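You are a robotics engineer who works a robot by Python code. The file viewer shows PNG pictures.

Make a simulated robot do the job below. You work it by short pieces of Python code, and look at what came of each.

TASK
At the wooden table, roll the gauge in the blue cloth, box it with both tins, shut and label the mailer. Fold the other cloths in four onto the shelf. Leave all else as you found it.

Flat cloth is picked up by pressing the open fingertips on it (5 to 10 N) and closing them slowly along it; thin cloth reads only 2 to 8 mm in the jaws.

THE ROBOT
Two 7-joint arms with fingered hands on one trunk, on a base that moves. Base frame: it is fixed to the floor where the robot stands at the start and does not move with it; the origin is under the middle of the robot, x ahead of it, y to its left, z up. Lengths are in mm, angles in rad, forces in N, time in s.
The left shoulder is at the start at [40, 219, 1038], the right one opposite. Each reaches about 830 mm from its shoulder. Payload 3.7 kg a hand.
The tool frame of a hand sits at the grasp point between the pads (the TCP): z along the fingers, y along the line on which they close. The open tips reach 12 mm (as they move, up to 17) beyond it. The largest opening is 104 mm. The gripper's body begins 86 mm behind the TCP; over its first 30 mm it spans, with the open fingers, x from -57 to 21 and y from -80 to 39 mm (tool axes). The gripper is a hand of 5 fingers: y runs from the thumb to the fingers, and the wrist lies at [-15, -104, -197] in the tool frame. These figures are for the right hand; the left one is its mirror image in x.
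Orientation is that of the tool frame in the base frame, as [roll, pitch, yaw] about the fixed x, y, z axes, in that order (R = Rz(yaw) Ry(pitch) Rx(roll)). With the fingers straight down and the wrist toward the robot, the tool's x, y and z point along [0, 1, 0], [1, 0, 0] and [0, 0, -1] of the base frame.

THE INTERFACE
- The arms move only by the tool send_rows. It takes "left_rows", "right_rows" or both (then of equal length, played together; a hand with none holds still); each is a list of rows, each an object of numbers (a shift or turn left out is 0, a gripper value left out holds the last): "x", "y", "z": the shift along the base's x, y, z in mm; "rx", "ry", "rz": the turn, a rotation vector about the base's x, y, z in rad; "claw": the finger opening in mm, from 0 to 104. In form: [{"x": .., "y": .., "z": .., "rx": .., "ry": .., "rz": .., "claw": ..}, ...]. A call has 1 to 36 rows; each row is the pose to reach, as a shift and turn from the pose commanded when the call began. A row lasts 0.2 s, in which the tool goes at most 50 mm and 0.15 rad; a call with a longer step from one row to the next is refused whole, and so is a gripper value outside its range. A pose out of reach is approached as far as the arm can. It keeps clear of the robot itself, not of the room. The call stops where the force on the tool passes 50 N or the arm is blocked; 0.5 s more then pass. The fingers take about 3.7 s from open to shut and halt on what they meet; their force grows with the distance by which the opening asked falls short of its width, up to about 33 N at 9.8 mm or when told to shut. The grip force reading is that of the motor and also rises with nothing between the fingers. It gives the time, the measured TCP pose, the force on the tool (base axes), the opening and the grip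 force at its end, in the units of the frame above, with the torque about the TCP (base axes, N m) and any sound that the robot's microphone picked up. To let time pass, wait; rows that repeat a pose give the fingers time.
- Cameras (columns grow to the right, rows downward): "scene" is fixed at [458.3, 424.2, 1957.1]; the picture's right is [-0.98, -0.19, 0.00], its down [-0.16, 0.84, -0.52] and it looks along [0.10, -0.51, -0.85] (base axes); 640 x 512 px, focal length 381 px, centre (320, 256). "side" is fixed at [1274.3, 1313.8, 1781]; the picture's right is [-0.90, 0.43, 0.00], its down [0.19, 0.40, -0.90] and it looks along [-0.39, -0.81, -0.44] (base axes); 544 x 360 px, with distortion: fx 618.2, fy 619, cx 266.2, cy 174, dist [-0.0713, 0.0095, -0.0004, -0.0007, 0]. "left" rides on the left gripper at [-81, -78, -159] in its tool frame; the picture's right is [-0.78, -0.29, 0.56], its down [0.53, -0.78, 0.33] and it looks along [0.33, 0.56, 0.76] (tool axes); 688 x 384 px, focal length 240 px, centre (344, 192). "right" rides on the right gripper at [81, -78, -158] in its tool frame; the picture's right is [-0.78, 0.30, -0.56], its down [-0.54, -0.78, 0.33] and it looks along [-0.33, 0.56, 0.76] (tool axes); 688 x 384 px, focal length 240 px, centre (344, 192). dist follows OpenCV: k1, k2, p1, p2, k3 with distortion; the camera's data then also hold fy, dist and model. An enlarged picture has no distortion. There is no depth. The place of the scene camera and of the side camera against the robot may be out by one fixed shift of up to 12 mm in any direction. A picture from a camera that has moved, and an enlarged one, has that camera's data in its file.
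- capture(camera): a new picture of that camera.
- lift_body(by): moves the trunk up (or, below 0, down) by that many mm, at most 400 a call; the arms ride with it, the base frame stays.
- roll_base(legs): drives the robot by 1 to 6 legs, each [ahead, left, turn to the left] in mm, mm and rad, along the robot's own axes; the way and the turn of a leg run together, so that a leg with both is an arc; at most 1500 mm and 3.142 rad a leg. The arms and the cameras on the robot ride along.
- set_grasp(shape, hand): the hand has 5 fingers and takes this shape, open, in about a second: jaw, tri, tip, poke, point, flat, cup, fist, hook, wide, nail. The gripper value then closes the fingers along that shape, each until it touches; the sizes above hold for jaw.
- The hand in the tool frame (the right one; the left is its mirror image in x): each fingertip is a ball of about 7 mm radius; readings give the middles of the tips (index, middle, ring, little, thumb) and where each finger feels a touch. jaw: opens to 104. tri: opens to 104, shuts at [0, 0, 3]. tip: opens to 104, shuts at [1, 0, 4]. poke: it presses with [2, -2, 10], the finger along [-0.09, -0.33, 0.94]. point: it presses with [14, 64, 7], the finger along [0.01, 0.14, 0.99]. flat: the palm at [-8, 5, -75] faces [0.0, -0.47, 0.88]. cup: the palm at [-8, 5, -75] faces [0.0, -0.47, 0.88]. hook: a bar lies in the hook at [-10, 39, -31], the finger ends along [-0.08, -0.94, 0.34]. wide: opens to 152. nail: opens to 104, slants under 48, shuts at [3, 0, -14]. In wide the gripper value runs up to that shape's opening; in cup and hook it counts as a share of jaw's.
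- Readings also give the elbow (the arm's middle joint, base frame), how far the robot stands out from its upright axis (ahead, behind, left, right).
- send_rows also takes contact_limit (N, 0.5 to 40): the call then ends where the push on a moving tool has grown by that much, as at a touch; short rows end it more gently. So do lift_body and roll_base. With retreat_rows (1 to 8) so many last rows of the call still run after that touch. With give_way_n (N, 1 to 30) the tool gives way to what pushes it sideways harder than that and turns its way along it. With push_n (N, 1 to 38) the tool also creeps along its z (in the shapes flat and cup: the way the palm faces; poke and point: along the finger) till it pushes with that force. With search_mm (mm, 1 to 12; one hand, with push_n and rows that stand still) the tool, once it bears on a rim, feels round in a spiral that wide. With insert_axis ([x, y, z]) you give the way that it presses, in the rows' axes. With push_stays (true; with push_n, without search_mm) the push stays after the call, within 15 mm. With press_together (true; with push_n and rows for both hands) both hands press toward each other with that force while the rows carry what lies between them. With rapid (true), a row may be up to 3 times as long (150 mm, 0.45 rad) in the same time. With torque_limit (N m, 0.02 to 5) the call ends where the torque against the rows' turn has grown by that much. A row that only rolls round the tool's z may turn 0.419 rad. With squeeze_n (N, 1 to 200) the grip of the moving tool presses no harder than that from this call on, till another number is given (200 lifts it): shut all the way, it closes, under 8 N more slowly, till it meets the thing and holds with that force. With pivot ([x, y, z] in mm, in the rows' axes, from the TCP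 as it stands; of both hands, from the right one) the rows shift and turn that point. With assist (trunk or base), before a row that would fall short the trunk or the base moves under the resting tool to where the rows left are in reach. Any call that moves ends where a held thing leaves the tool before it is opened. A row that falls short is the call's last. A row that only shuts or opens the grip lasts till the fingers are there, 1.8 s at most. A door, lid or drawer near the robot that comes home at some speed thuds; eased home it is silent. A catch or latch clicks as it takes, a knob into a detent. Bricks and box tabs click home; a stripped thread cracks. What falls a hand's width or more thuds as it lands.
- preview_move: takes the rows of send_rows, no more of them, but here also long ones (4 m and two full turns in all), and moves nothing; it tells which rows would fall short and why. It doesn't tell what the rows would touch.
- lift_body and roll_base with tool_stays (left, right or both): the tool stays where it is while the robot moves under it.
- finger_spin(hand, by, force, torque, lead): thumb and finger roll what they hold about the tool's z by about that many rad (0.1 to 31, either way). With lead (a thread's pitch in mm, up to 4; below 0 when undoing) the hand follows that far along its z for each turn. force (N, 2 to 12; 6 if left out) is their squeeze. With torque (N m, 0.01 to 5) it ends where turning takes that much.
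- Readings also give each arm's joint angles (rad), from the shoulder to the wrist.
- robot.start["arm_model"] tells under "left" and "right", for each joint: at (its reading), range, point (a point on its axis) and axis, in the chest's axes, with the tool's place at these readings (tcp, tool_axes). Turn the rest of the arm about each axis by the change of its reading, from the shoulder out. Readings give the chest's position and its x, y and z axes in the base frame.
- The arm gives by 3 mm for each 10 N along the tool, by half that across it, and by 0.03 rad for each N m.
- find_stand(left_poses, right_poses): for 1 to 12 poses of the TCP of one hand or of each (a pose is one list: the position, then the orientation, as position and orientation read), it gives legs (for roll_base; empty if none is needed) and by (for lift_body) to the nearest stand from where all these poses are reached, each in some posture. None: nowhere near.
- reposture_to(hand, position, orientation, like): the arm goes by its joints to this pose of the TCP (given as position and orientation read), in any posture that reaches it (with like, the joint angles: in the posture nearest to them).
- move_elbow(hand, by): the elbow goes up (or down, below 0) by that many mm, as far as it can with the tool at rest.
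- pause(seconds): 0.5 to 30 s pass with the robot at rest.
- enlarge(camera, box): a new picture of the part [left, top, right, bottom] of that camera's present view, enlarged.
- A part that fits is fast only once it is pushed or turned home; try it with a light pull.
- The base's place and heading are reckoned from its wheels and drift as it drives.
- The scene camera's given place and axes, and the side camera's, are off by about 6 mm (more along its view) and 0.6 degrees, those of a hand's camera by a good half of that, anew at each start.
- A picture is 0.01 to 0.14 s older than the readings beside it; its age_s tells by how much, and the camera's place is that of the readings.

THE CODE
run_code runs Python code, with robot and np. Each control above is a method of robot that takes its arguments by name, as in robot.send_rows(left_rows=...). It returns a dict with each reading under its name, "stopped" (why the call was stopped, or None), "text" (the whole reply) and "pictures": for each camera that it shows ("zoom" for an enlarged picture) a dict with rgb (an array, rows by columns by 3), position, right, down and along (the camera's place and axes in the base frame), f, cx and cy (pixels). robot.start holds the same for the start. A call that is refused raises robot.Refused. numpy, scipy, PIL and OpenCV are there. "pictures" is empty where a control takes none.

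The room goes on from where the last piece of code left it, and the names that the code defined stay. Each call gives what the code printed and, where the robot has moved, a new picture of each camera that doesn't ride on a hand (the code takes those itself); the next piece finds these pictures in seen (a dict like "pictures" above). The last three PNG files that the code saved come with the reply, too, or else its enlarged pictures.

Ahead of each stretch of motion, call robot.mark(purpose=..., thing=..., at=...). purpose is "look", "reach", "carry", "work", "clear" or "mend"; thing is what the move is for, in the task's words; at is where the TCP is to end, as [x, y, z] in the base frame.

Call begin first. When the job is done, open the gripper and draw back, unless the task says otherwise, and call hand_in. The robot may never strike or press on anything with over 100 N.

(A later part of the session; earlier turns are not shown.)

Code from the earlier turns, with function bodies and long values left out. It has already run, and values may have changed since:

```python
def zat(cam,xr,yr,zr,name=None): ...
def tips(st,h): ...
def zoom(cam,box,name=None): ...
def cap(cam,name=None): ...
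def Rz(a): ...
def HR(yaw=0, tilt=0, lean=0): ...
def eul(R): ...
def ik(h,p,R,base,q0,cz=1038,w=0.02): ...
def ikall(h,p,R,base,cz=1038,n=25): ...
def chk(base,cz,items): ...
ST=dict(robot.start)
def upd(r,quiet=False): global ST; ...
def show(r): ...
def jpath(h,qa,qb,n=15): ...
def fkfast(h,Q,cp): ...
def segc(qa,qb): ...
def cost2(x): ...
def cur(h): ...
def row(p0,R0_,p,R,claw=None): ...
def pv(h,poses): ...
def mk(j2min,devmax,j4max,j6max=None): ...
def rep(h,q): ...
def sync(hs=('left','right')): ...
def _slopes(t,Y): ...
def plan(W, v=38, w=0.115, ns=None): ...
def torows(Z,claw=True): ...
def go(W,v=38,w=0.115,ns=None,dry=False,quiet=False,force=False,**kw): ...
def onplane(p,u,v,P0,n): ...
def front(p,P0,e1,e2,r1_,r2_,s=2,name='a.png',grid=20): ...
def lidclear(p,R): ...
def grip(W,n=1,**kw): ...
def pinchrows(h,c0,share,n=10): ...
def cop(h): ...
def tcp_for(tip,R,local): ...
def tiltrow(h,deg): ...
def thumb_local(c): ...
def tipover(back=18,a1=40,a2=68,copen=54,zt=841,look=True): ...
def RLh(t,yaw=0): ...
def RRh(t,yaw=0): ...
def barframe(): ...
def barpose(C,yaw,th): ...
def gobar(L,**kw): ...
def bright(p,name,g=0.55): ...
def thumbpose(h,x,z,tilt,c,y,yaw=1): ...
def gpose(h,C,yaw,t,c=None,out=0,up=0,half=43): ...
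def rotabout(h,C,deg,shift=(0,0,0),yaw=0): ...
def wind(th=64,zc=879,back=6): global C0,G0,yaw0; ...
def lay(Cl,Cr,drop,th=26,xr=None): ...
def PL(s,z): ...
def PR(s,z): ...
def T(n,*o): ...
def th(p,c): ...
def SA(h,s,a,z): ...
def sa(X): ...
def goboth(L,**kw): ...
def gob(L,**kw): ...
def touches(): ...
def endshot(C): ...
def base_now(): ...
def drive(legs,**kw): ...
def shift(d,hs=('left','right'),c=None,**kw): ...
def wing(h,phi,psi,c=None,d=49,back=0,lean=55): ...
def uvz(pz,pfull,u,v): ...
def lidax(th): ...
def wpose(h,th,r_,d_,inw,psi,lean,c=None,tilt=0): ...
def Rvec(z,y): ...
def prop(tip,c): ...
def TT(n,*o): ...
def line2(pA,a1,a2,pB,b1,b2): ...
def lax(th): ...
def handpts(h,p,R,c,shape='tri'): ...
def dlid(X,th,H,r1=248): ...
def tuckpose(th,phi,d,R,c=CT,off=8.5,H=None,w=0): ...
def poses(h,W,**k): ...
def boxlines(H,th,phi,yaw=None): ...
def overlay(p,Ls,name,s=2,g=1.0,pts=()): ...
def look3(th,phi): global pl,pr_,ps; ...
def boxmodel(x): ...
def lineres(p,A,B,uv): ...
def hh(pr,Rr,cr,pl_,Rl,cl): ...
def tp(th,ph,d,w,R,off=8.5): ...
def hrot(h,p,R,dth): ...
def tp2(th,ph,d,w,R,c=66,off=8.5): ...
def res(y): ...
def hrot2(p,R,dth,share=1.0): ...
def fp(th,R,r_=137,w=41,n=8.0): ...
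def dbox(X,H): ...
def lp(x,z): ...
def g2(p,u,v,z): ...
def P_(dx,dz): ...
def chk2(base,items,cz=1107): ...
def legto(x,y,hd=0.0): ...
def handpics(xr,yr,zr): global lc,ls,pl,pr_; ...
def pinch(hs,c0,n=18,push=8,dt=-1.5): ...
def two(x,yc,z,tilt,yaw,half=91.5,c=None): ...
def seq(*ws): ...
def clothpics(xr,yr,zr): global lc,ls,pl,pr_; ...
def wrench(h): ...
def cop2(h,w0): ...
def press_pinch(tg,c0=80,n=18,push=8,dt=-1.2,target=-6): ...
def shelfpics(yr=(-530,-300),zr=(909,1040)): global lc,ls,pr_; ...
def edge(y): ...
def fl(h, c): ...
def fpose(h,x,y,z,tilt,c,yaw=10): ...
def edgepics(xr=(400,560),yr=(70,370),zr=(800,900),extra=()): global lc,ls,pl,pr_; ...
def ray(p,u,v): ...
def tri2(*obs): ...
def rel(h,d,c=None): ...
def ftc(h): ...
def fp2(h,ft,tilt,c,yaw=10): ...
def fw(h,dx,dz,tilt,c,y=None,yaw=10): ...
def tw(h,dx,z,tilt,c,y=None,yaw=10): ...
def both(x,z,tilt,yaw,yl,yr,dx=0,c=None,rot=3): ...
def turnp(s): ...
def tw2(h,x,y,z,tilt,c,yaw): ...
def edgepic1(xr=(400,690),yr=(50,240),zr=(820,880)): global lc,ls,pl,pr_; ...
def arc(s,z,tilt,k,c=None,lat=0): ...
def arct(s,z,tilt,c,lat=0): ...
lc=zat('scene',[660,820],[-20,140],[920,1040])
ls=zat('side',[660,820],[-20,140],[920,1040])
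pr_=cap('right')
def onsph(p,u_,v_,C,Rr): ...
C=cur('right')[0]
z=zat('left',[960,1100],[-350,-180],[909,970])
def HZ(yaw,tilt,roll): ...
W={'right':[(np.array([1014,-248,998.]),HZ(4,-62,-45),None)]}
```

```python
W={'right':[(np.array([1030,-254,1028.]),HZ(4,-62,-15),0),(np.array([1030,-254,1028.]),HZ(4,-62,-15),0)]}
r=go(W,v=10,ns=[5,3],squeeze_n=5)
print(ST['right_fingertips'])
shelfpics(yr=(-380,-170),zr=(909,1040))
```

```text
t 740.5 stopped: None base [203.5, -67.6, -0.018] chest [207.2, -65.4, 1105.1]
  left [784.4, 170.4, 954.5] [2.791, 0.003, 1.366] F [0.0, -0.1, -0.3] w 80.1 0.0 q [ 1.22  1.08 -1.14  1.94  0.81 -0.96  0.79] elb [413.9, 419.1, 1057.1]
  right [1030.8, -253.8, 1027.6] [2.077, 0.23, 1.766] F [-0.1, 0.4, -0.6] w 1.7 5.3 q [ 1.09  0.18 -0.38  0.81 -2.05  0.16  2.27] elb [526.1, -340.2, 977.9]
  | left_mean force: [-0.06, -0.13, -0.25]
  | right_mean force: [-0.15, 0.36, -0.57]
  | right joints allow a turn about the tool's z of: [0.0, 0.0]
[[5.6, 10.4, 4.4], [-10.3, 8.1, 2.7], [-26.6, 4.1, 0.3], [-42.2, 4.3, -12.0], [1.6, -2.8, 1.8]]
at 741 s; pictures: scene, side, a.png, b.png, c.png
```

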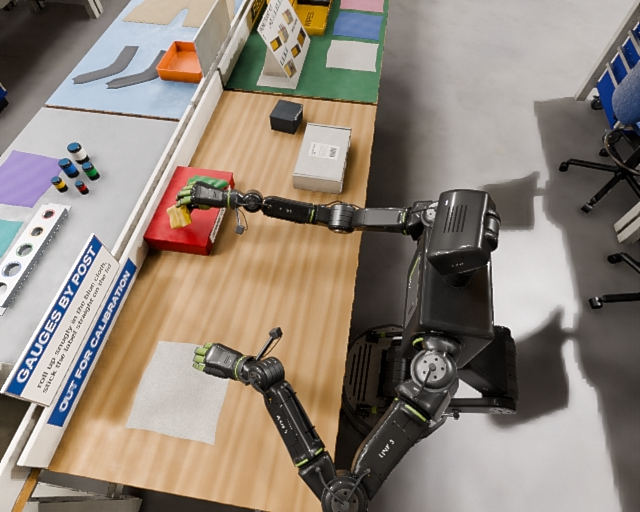

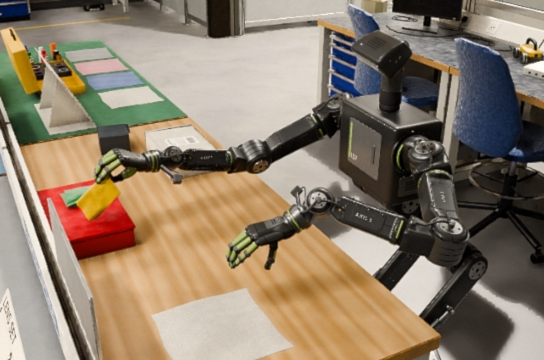

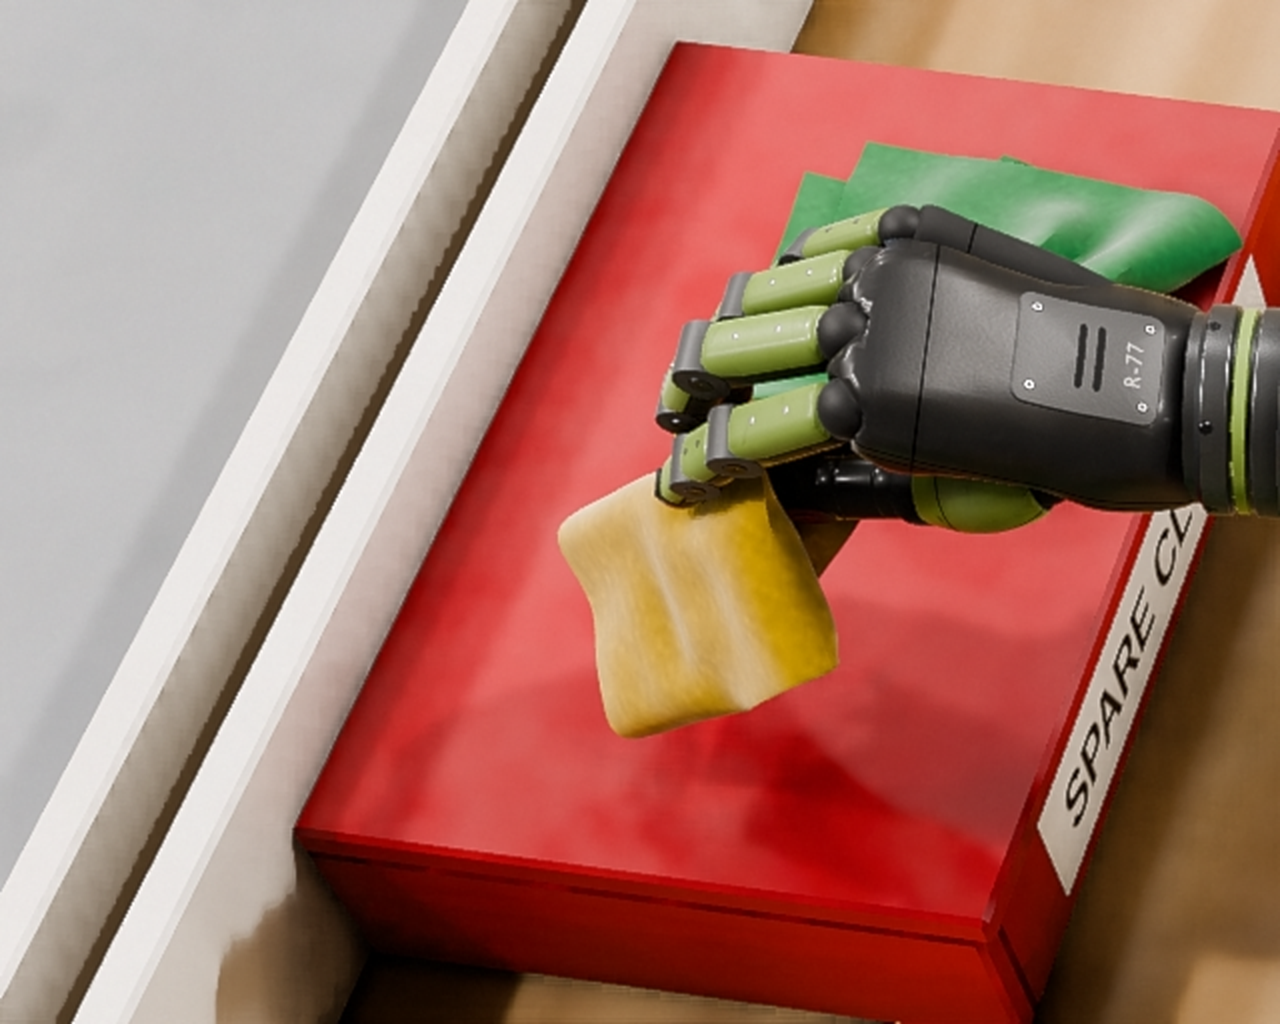

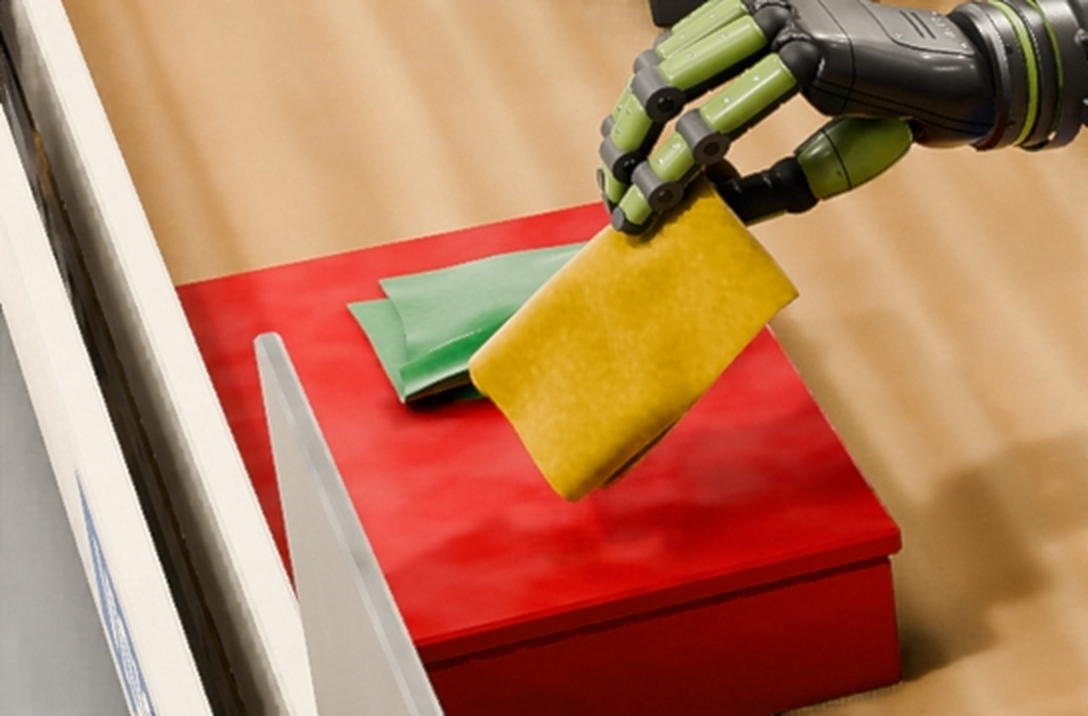

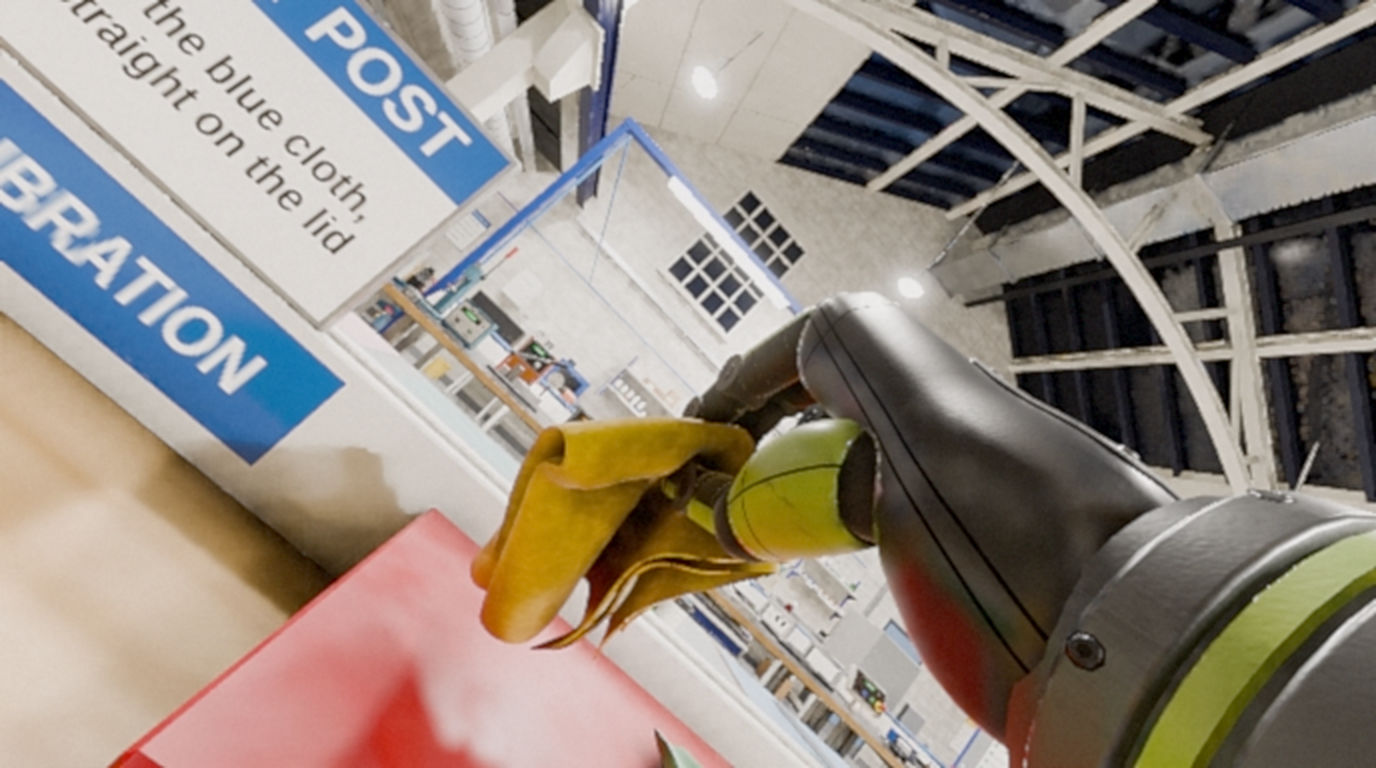

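```python
qR=np.array(ST['right_joint angles'])
W={'right':[(np.array([975,-250,1045.]),HZ(4,-58,-60),None),(np.array([925,-248,1040.]),HZ(4,-60,-120),None),(np.array([925,-254,1005.]),HZ(4,-68,-180),None)]}
print(go(W,v=25,w=0.13,dry=True))
q=qR.copy()
for nm,p,R in [('a',*W['right'][0][:2]),('b',*W['right'][1][:2]),('c',*W['right'][2][:2]),('land0',[1000,-254,975],HZ(4,-72,-180)),('land1',[968,-254,930],HZ(4,-72,-180)),('land1b',[968,-254,930],HZ(4,-85,-180))]:
    q,e_,pts,m=ik('right',np.array(p,float),R,(203.5,-67.6,-0.018),q,1105);print(nm,round(e_),round(m,2),q.round(2),pts[3].round(),pts[5].round())
```

```text
rows 25 every row is in reach
True
a 0 0.91 [ 1.44  0.55 -1.22  0.95 -1.11  0.43  1.58] [ 515. -440. 1076.] [ 794. -361. 1116.]
b 0 0.89 [ 1.62  0.51 -1.31  0.92 -1.32  1.06  1.  ] [ 522. -428. 1126.] [ 793. -340. 1195.]
c 0 0.81 [ 1.72  0.42 -1.61  1.05 -1.76  1.2   0.59] [ 531. -402. 1149.] [ 781. -249. 1176.]
land0 0 0.32 [ 1.61  0.09 -1.53  0.36 -1.71  1.02  0.21] [ 556. -301. 1120.] [ 844. -250. 1135.]
land1 0 0.72 [ 1.55  0.31 -1.59  0.82 -1.85  0.99  0.51] [ 545. -370. 1100.] [ 812. -250. 1090.]
land1b 0 0.71 [ 1.51  0.43 -1.65  1.07 -2.15  0.78  0.83] [ 532. -405. 1087.] [ 780. -252. 1051.]
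at 743 s; pictures: scene, side
```

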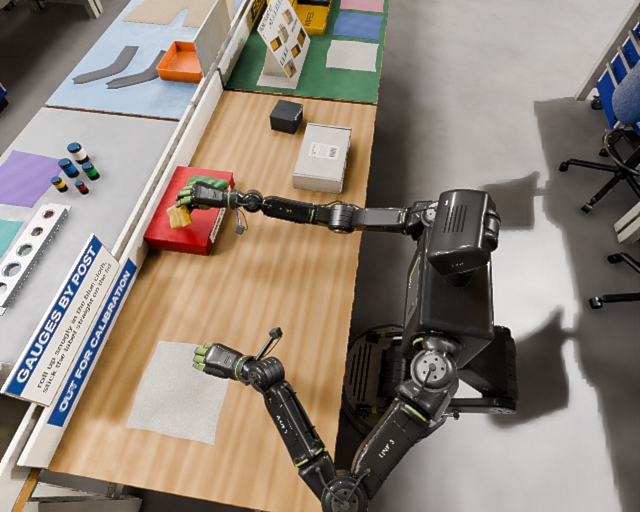

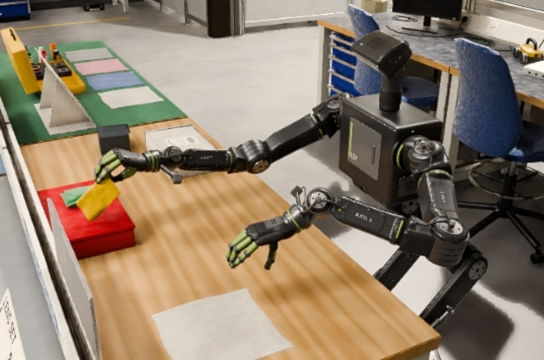

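```python
robot.mark(purpose="carry",thing="yellow cloth",at=[905,-254,1020])
W={'right':[(np.array([962,-250,1048.]),HZ(4,-52,-60),None),(np.array([895,-248,1038.]),HZ(4,-46,-120),None),(np.array([905,-254,1020.]),HZ(4,-58,-180),None)]}
r=go(W,v=25,w=0.13)
def pk(xr,yr,zr):
    global lc,ls,pr_
    lc=zat('scene',xr,yr,zr);ls=zat('side',xr,yr,zr);overlay(lc,[],'a.png');overlay(ls,[],'b.png');pr_=cap('right');overlay(pr_,[],'c.png',g=0.8)
pk([860,1040],[-340,-170],[920,1060])
```

```text
t 748.5 stopped: None base [203.5, -67.6, -0.018] chest [207.1, -65.3, 1105.1]
  left [784.4, 170.4, 954.5] [2.791, 0.003, 1.366] F [-0.1, -0.1, -0.3] w 80.1 0.0 q [ 1.22  1.08 -1.14  1.94  0.81 -0.96  0.79] elb [413.9, 419.1, 1057.1]
  right [905.0, -253.7, 1019.3] [-2.133, 0.002, -1.503] F [-0.2, 0.5, -0.3] w 1.7 4.8 q [ 1.61  0.33 -1.2   0.94 -1.95  1.57  0.46] elb [543.0, -379.0, 1124.0]
  | right joints allow a turn about the tool's z of: [2.967, -2.443]
at 749 s; pictures: scene, side, a.png, b.png, c.png
```

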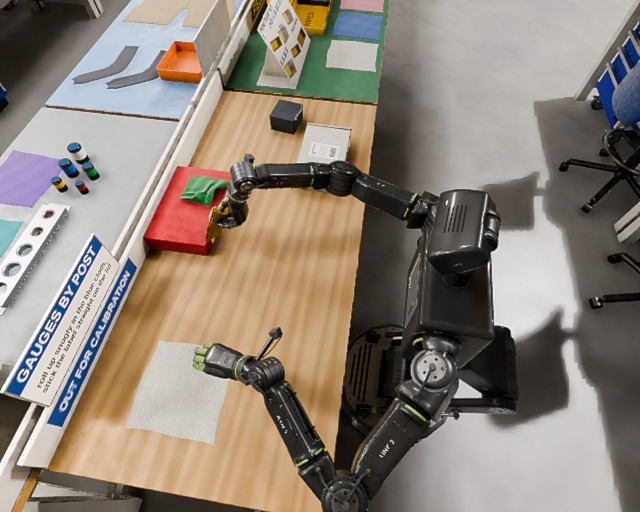

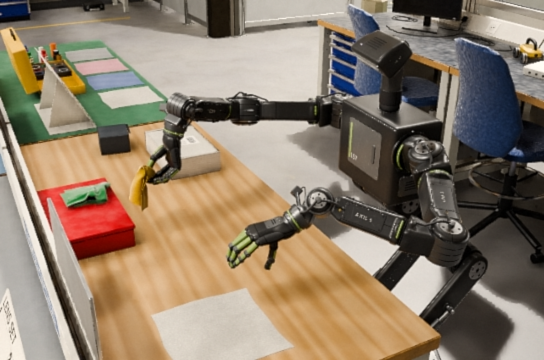

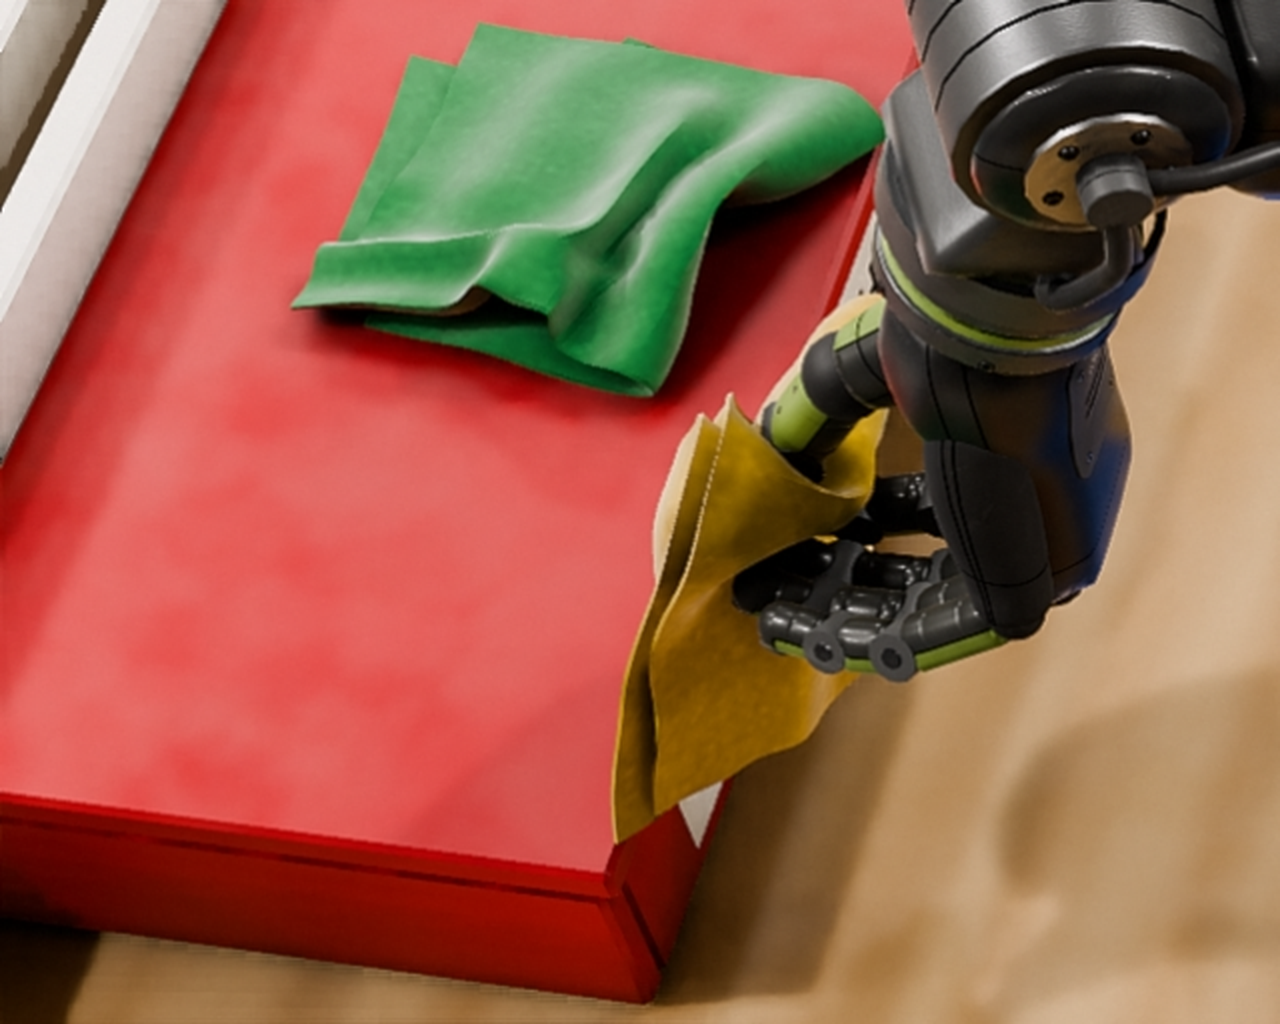

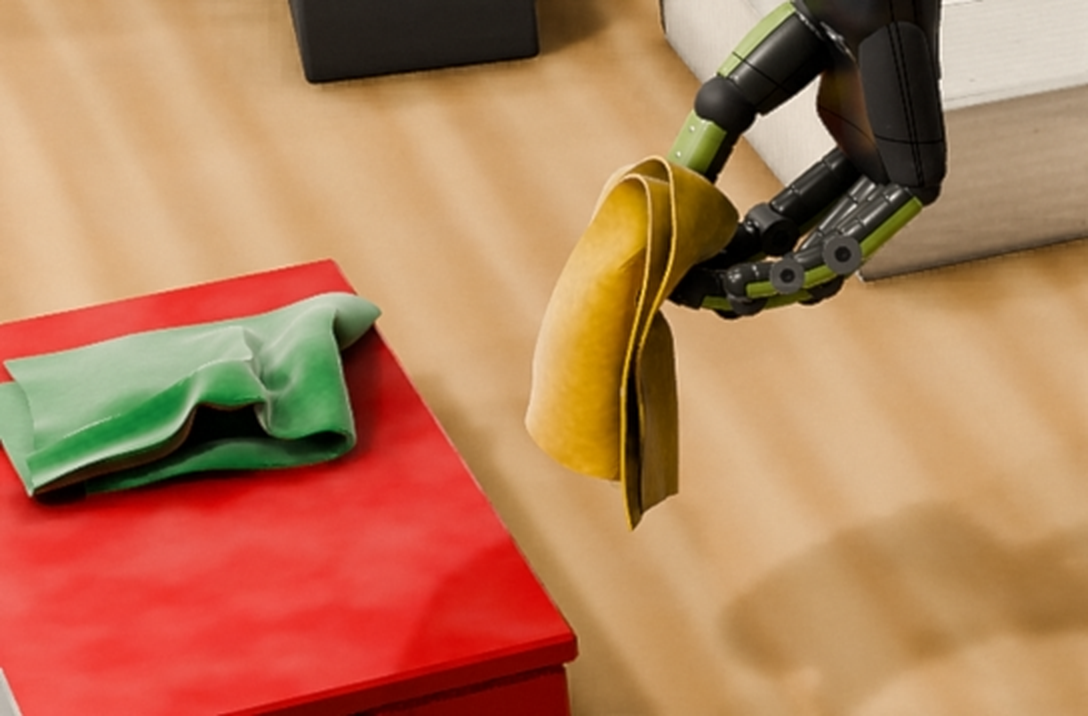

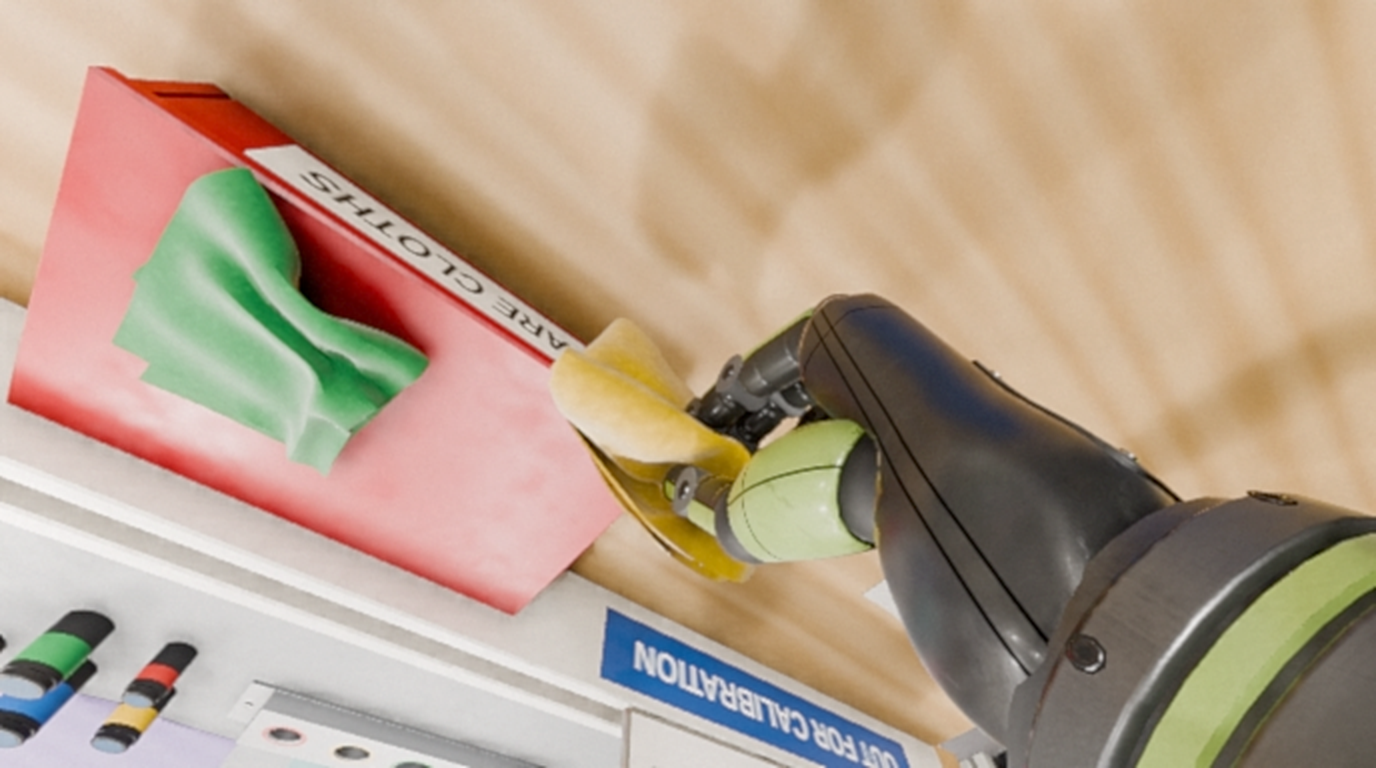

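```python
robot.mark(purpose="carry",thing="yellow cloth",at=[966,-263,934])
W={'right':[(np.array([1000,-263,1032.]),HZ(2,-84,-180),None),(np.array([1034,-263,1020.]),HZ(2,-90,-180),None)]}
r=go(W,v=22)
pk([960,1120],[-340,-170],[909,1040])
```

```text
t 750.5 stopped: None base [203.5, -67.6, -0.018] chest [207.3, -65.2, 1105.1]
  left [784.2, 170.5, 954.5] [2.791, 0.003, 1.366] F [-0.1, 0.0, -0.4] w 80.1 0.1 q [ 1.22  1.08 -1.14  1.94  0.81 -0.96  0.79] elb [412.9, 419.1, 1057.1]
  right [1034.3, -262.1, 1019.5] [-1.574, -0.002, -1.534] F [-0.3, 0.4, -0.6] w 1.7 5.0 q [ 1.51  0.19 -1.23  0.59 -2.22  0.83  0.42] elb [554.1, -334.9, 1094.2]
  | right joints allow a turn about the tool's z of: [1.571, -1.396]
at 751 s; pictures: scene, side, a.png, b.png, c.png
```

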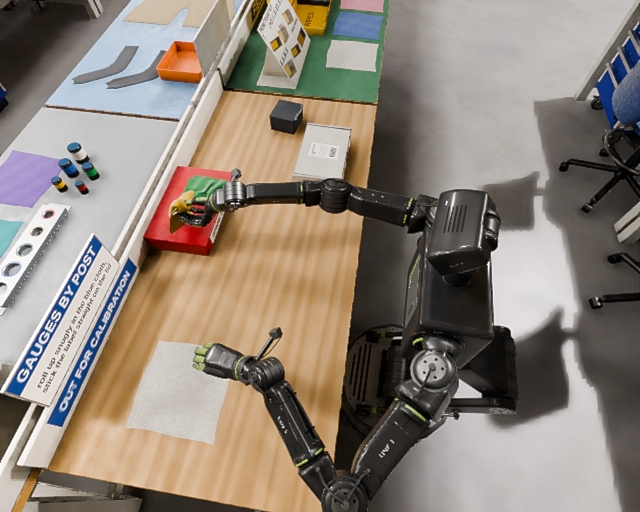

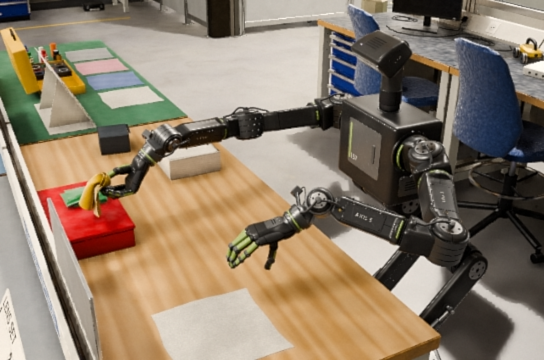

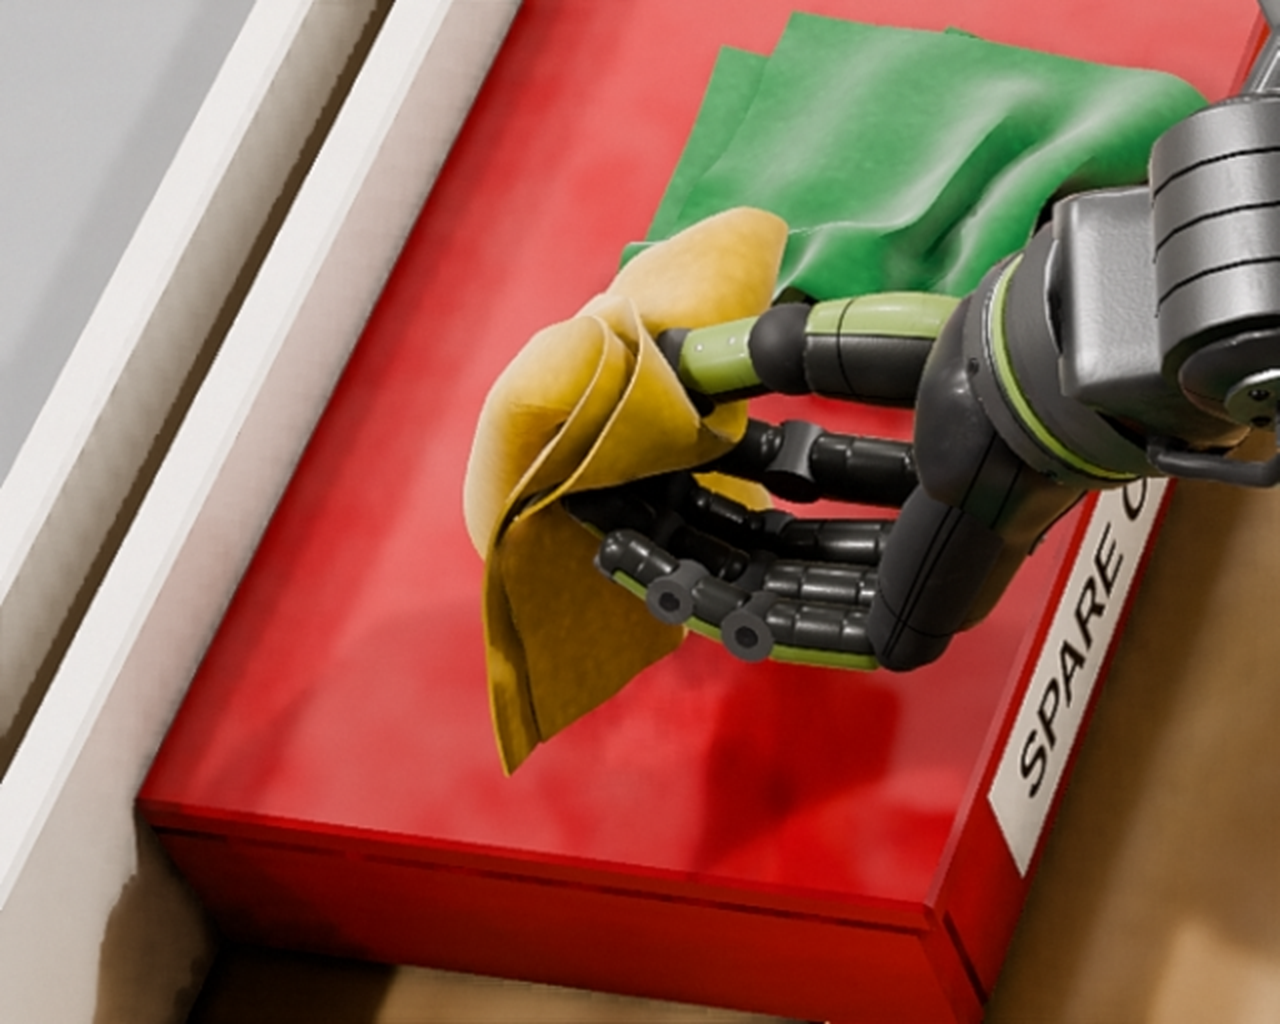

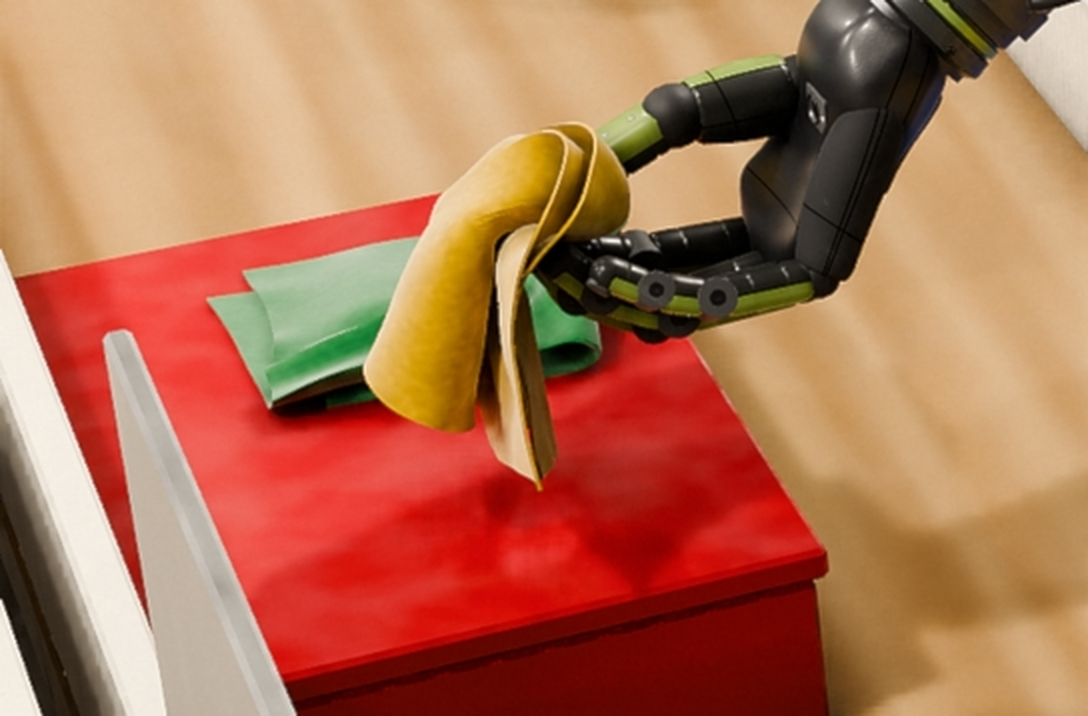

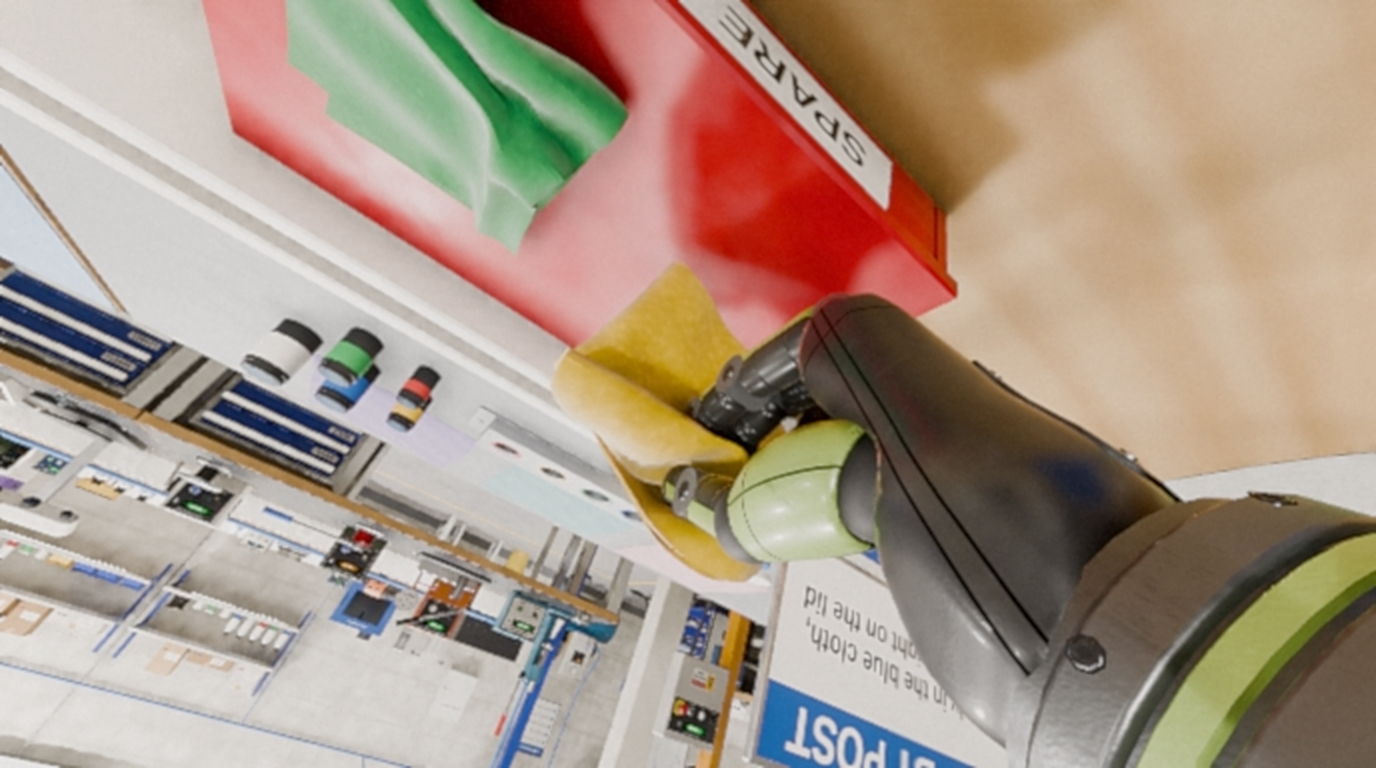

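```python
print(tri2((lc,510,772),(ls,540,488)))
print(tri2((lc,762,497),(pr_,678,264)))
print(tri2((lc,780,215),(pr_,556,385)))
print(tri2((lc,470,520),(ls,440,420)))
print(cur('right')[0],tips(ST,'right').round())
```

```text
(array([1058.67, -174.99,  962.39]), [0.3, 0.3])
(array([1051.72, -302.32,  914.9 ]), [2.3, 2.3])
(array([1028.44, -325.23, 1017.4 ]), [3.2, 3.2])
(array([1085.7 , -235.51,  970.92]), [8.8, 8.8])
[1034.3 -262.1 1019.5] [[1039. -268. 1009.]
 [1037. -252. 1011.]
 [1034. -236. 1015.]
 [1021. -220. 1015.]
 [1037. -264. 1023.]]
at 751 s; pictures: none, as the robot has not moved
```

```python
W={'right':[(np.array([1010,-264,1000.]),HZ(2,-88,-180),None),(np.array([986,-265,970.]),HZ(2,-80,-180),None),(np.array([968,-265,944.]),HZ(2,-70,-180),None)]}
r=go(W,v=11)
pk([930,1100],[-340,-170],[909,980])
```

```text
t 754.3 stopped: None base [203.5, -67.6, -0.018] chest [207.2, -65.3, 1105.1]
  left [784.3, 170.4, 954.4] [2.791, 0.003, 1.366] F [-0.2, -0.1, -0.3] w 80.1 0.2 q [ 1.22  1.08 -1.14  1.94  0.81 -0.96  0.79] elb [414.1, 419.0, 1056.9]
  right [968.2, -265.7, 943.7] [-1.92, 0.0, -1.534] F [-0.1, 0.5, 0.0] w 1.7 5.6 q [ 1.46  0.3  -1.24  0.82 -2.1   1.18  0.45] elb [545.8, -367.9, 1076.8]
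  | right joints allow a turn about the tool's z of: [3.316, -2.269]
at 754 s; pictures: scene, side, a.png, b.png, c.png
```

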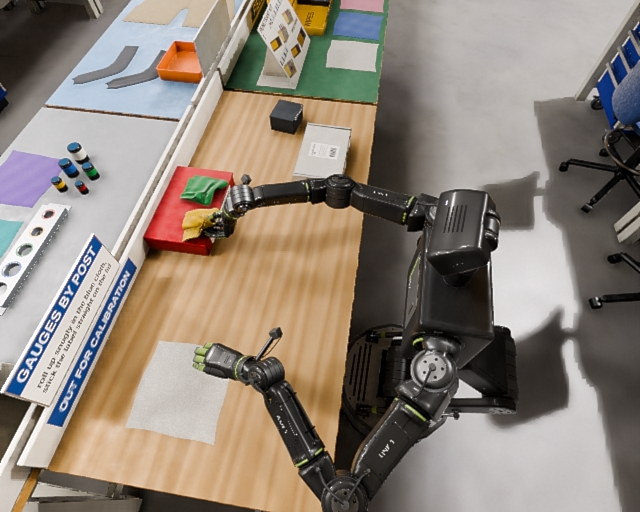

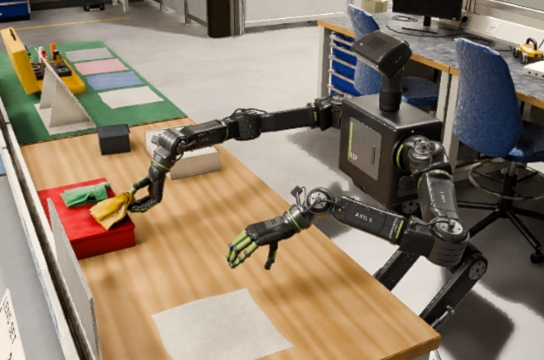

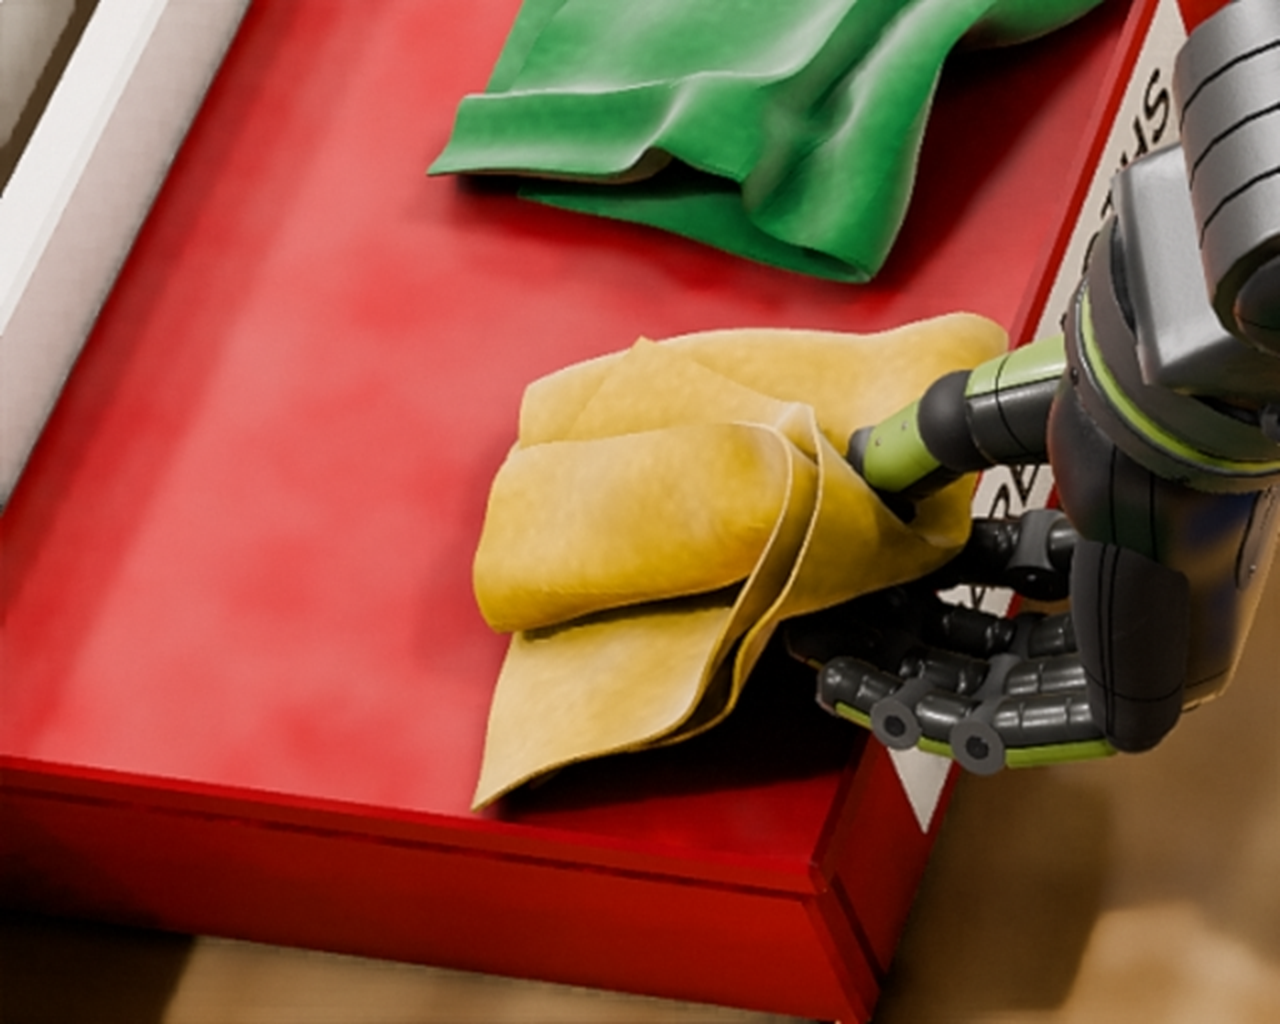

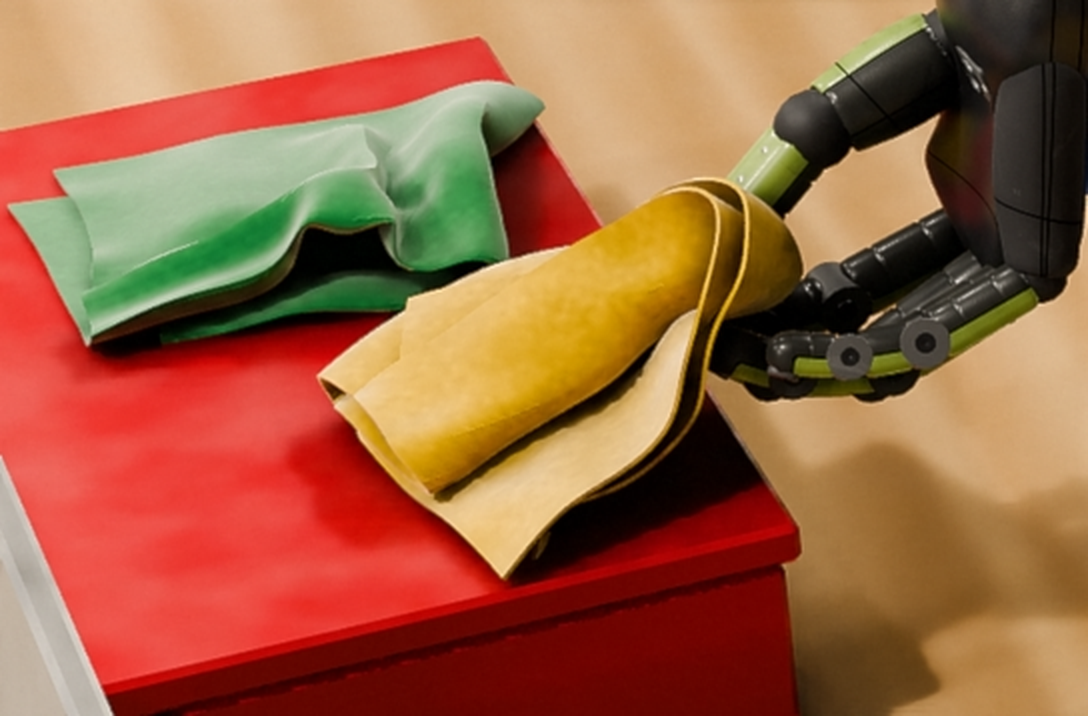

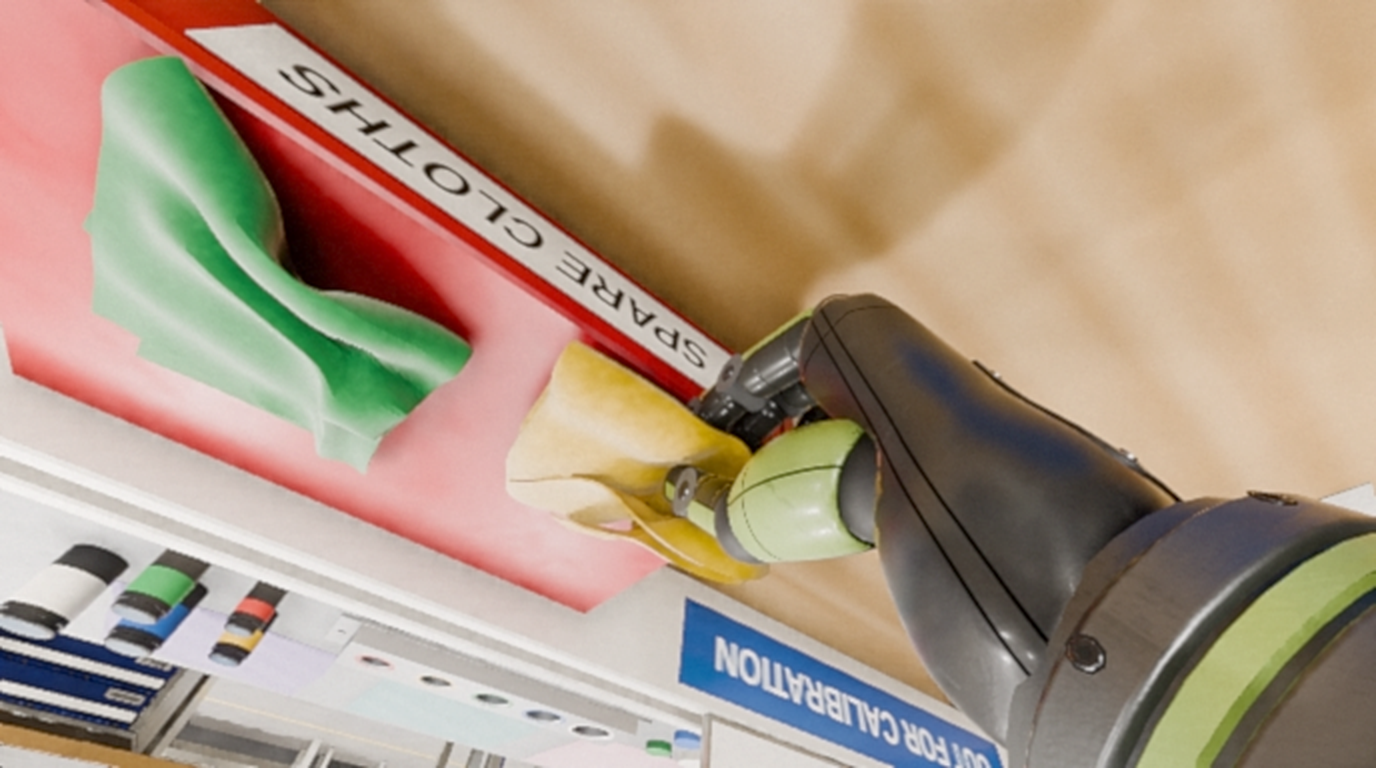

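```python
robot.mark(purpose="mend",thing="yellow cloth",at=[985,-250,1025])
W={'right':[(np.array([972,-262,985.]),HZ(2,-76,-205),None),(np.array([980,-250,1028.]),HZ(2,-80,-265),None)]}
print(go(W,v=14,w=0.13,dry=True))
r=go(W,v=14,w=0.13)
pk([930,1100],[-340,-170],[909,1060])
```

```text
rows 13 every row is in reach
True
t 757.4 stopped: None base [203.5, -67.6, -0.018] chest [207.2, -65.2, 1104.7]
  left [784.3, 170.4, 954.5] [2.791, 0.003, 1.366] F [-0.1, -0.3, -0.3] w 80.1 0.1 q [ 1.23  1.07 -1.14  1.94  0.81 -0.96  0.79] elb [414.1, 419.0, 1056.9]
  right [980.6, -249.9, 1027.9] [-2.69, -1.374, -0.426] F [0.0, 0.4, -0.3] w 1.7 5.1 q [ 1.68  0.16 -1.99  0.98 -2.69  1.31  0.19] elb [554.0, -325.9, 1130.9]
  | right joints allow a turn about the tool's z of: [4.887, -0.698]
at 758 s; pictures: scene, side, a.png, b.png, c.png
```

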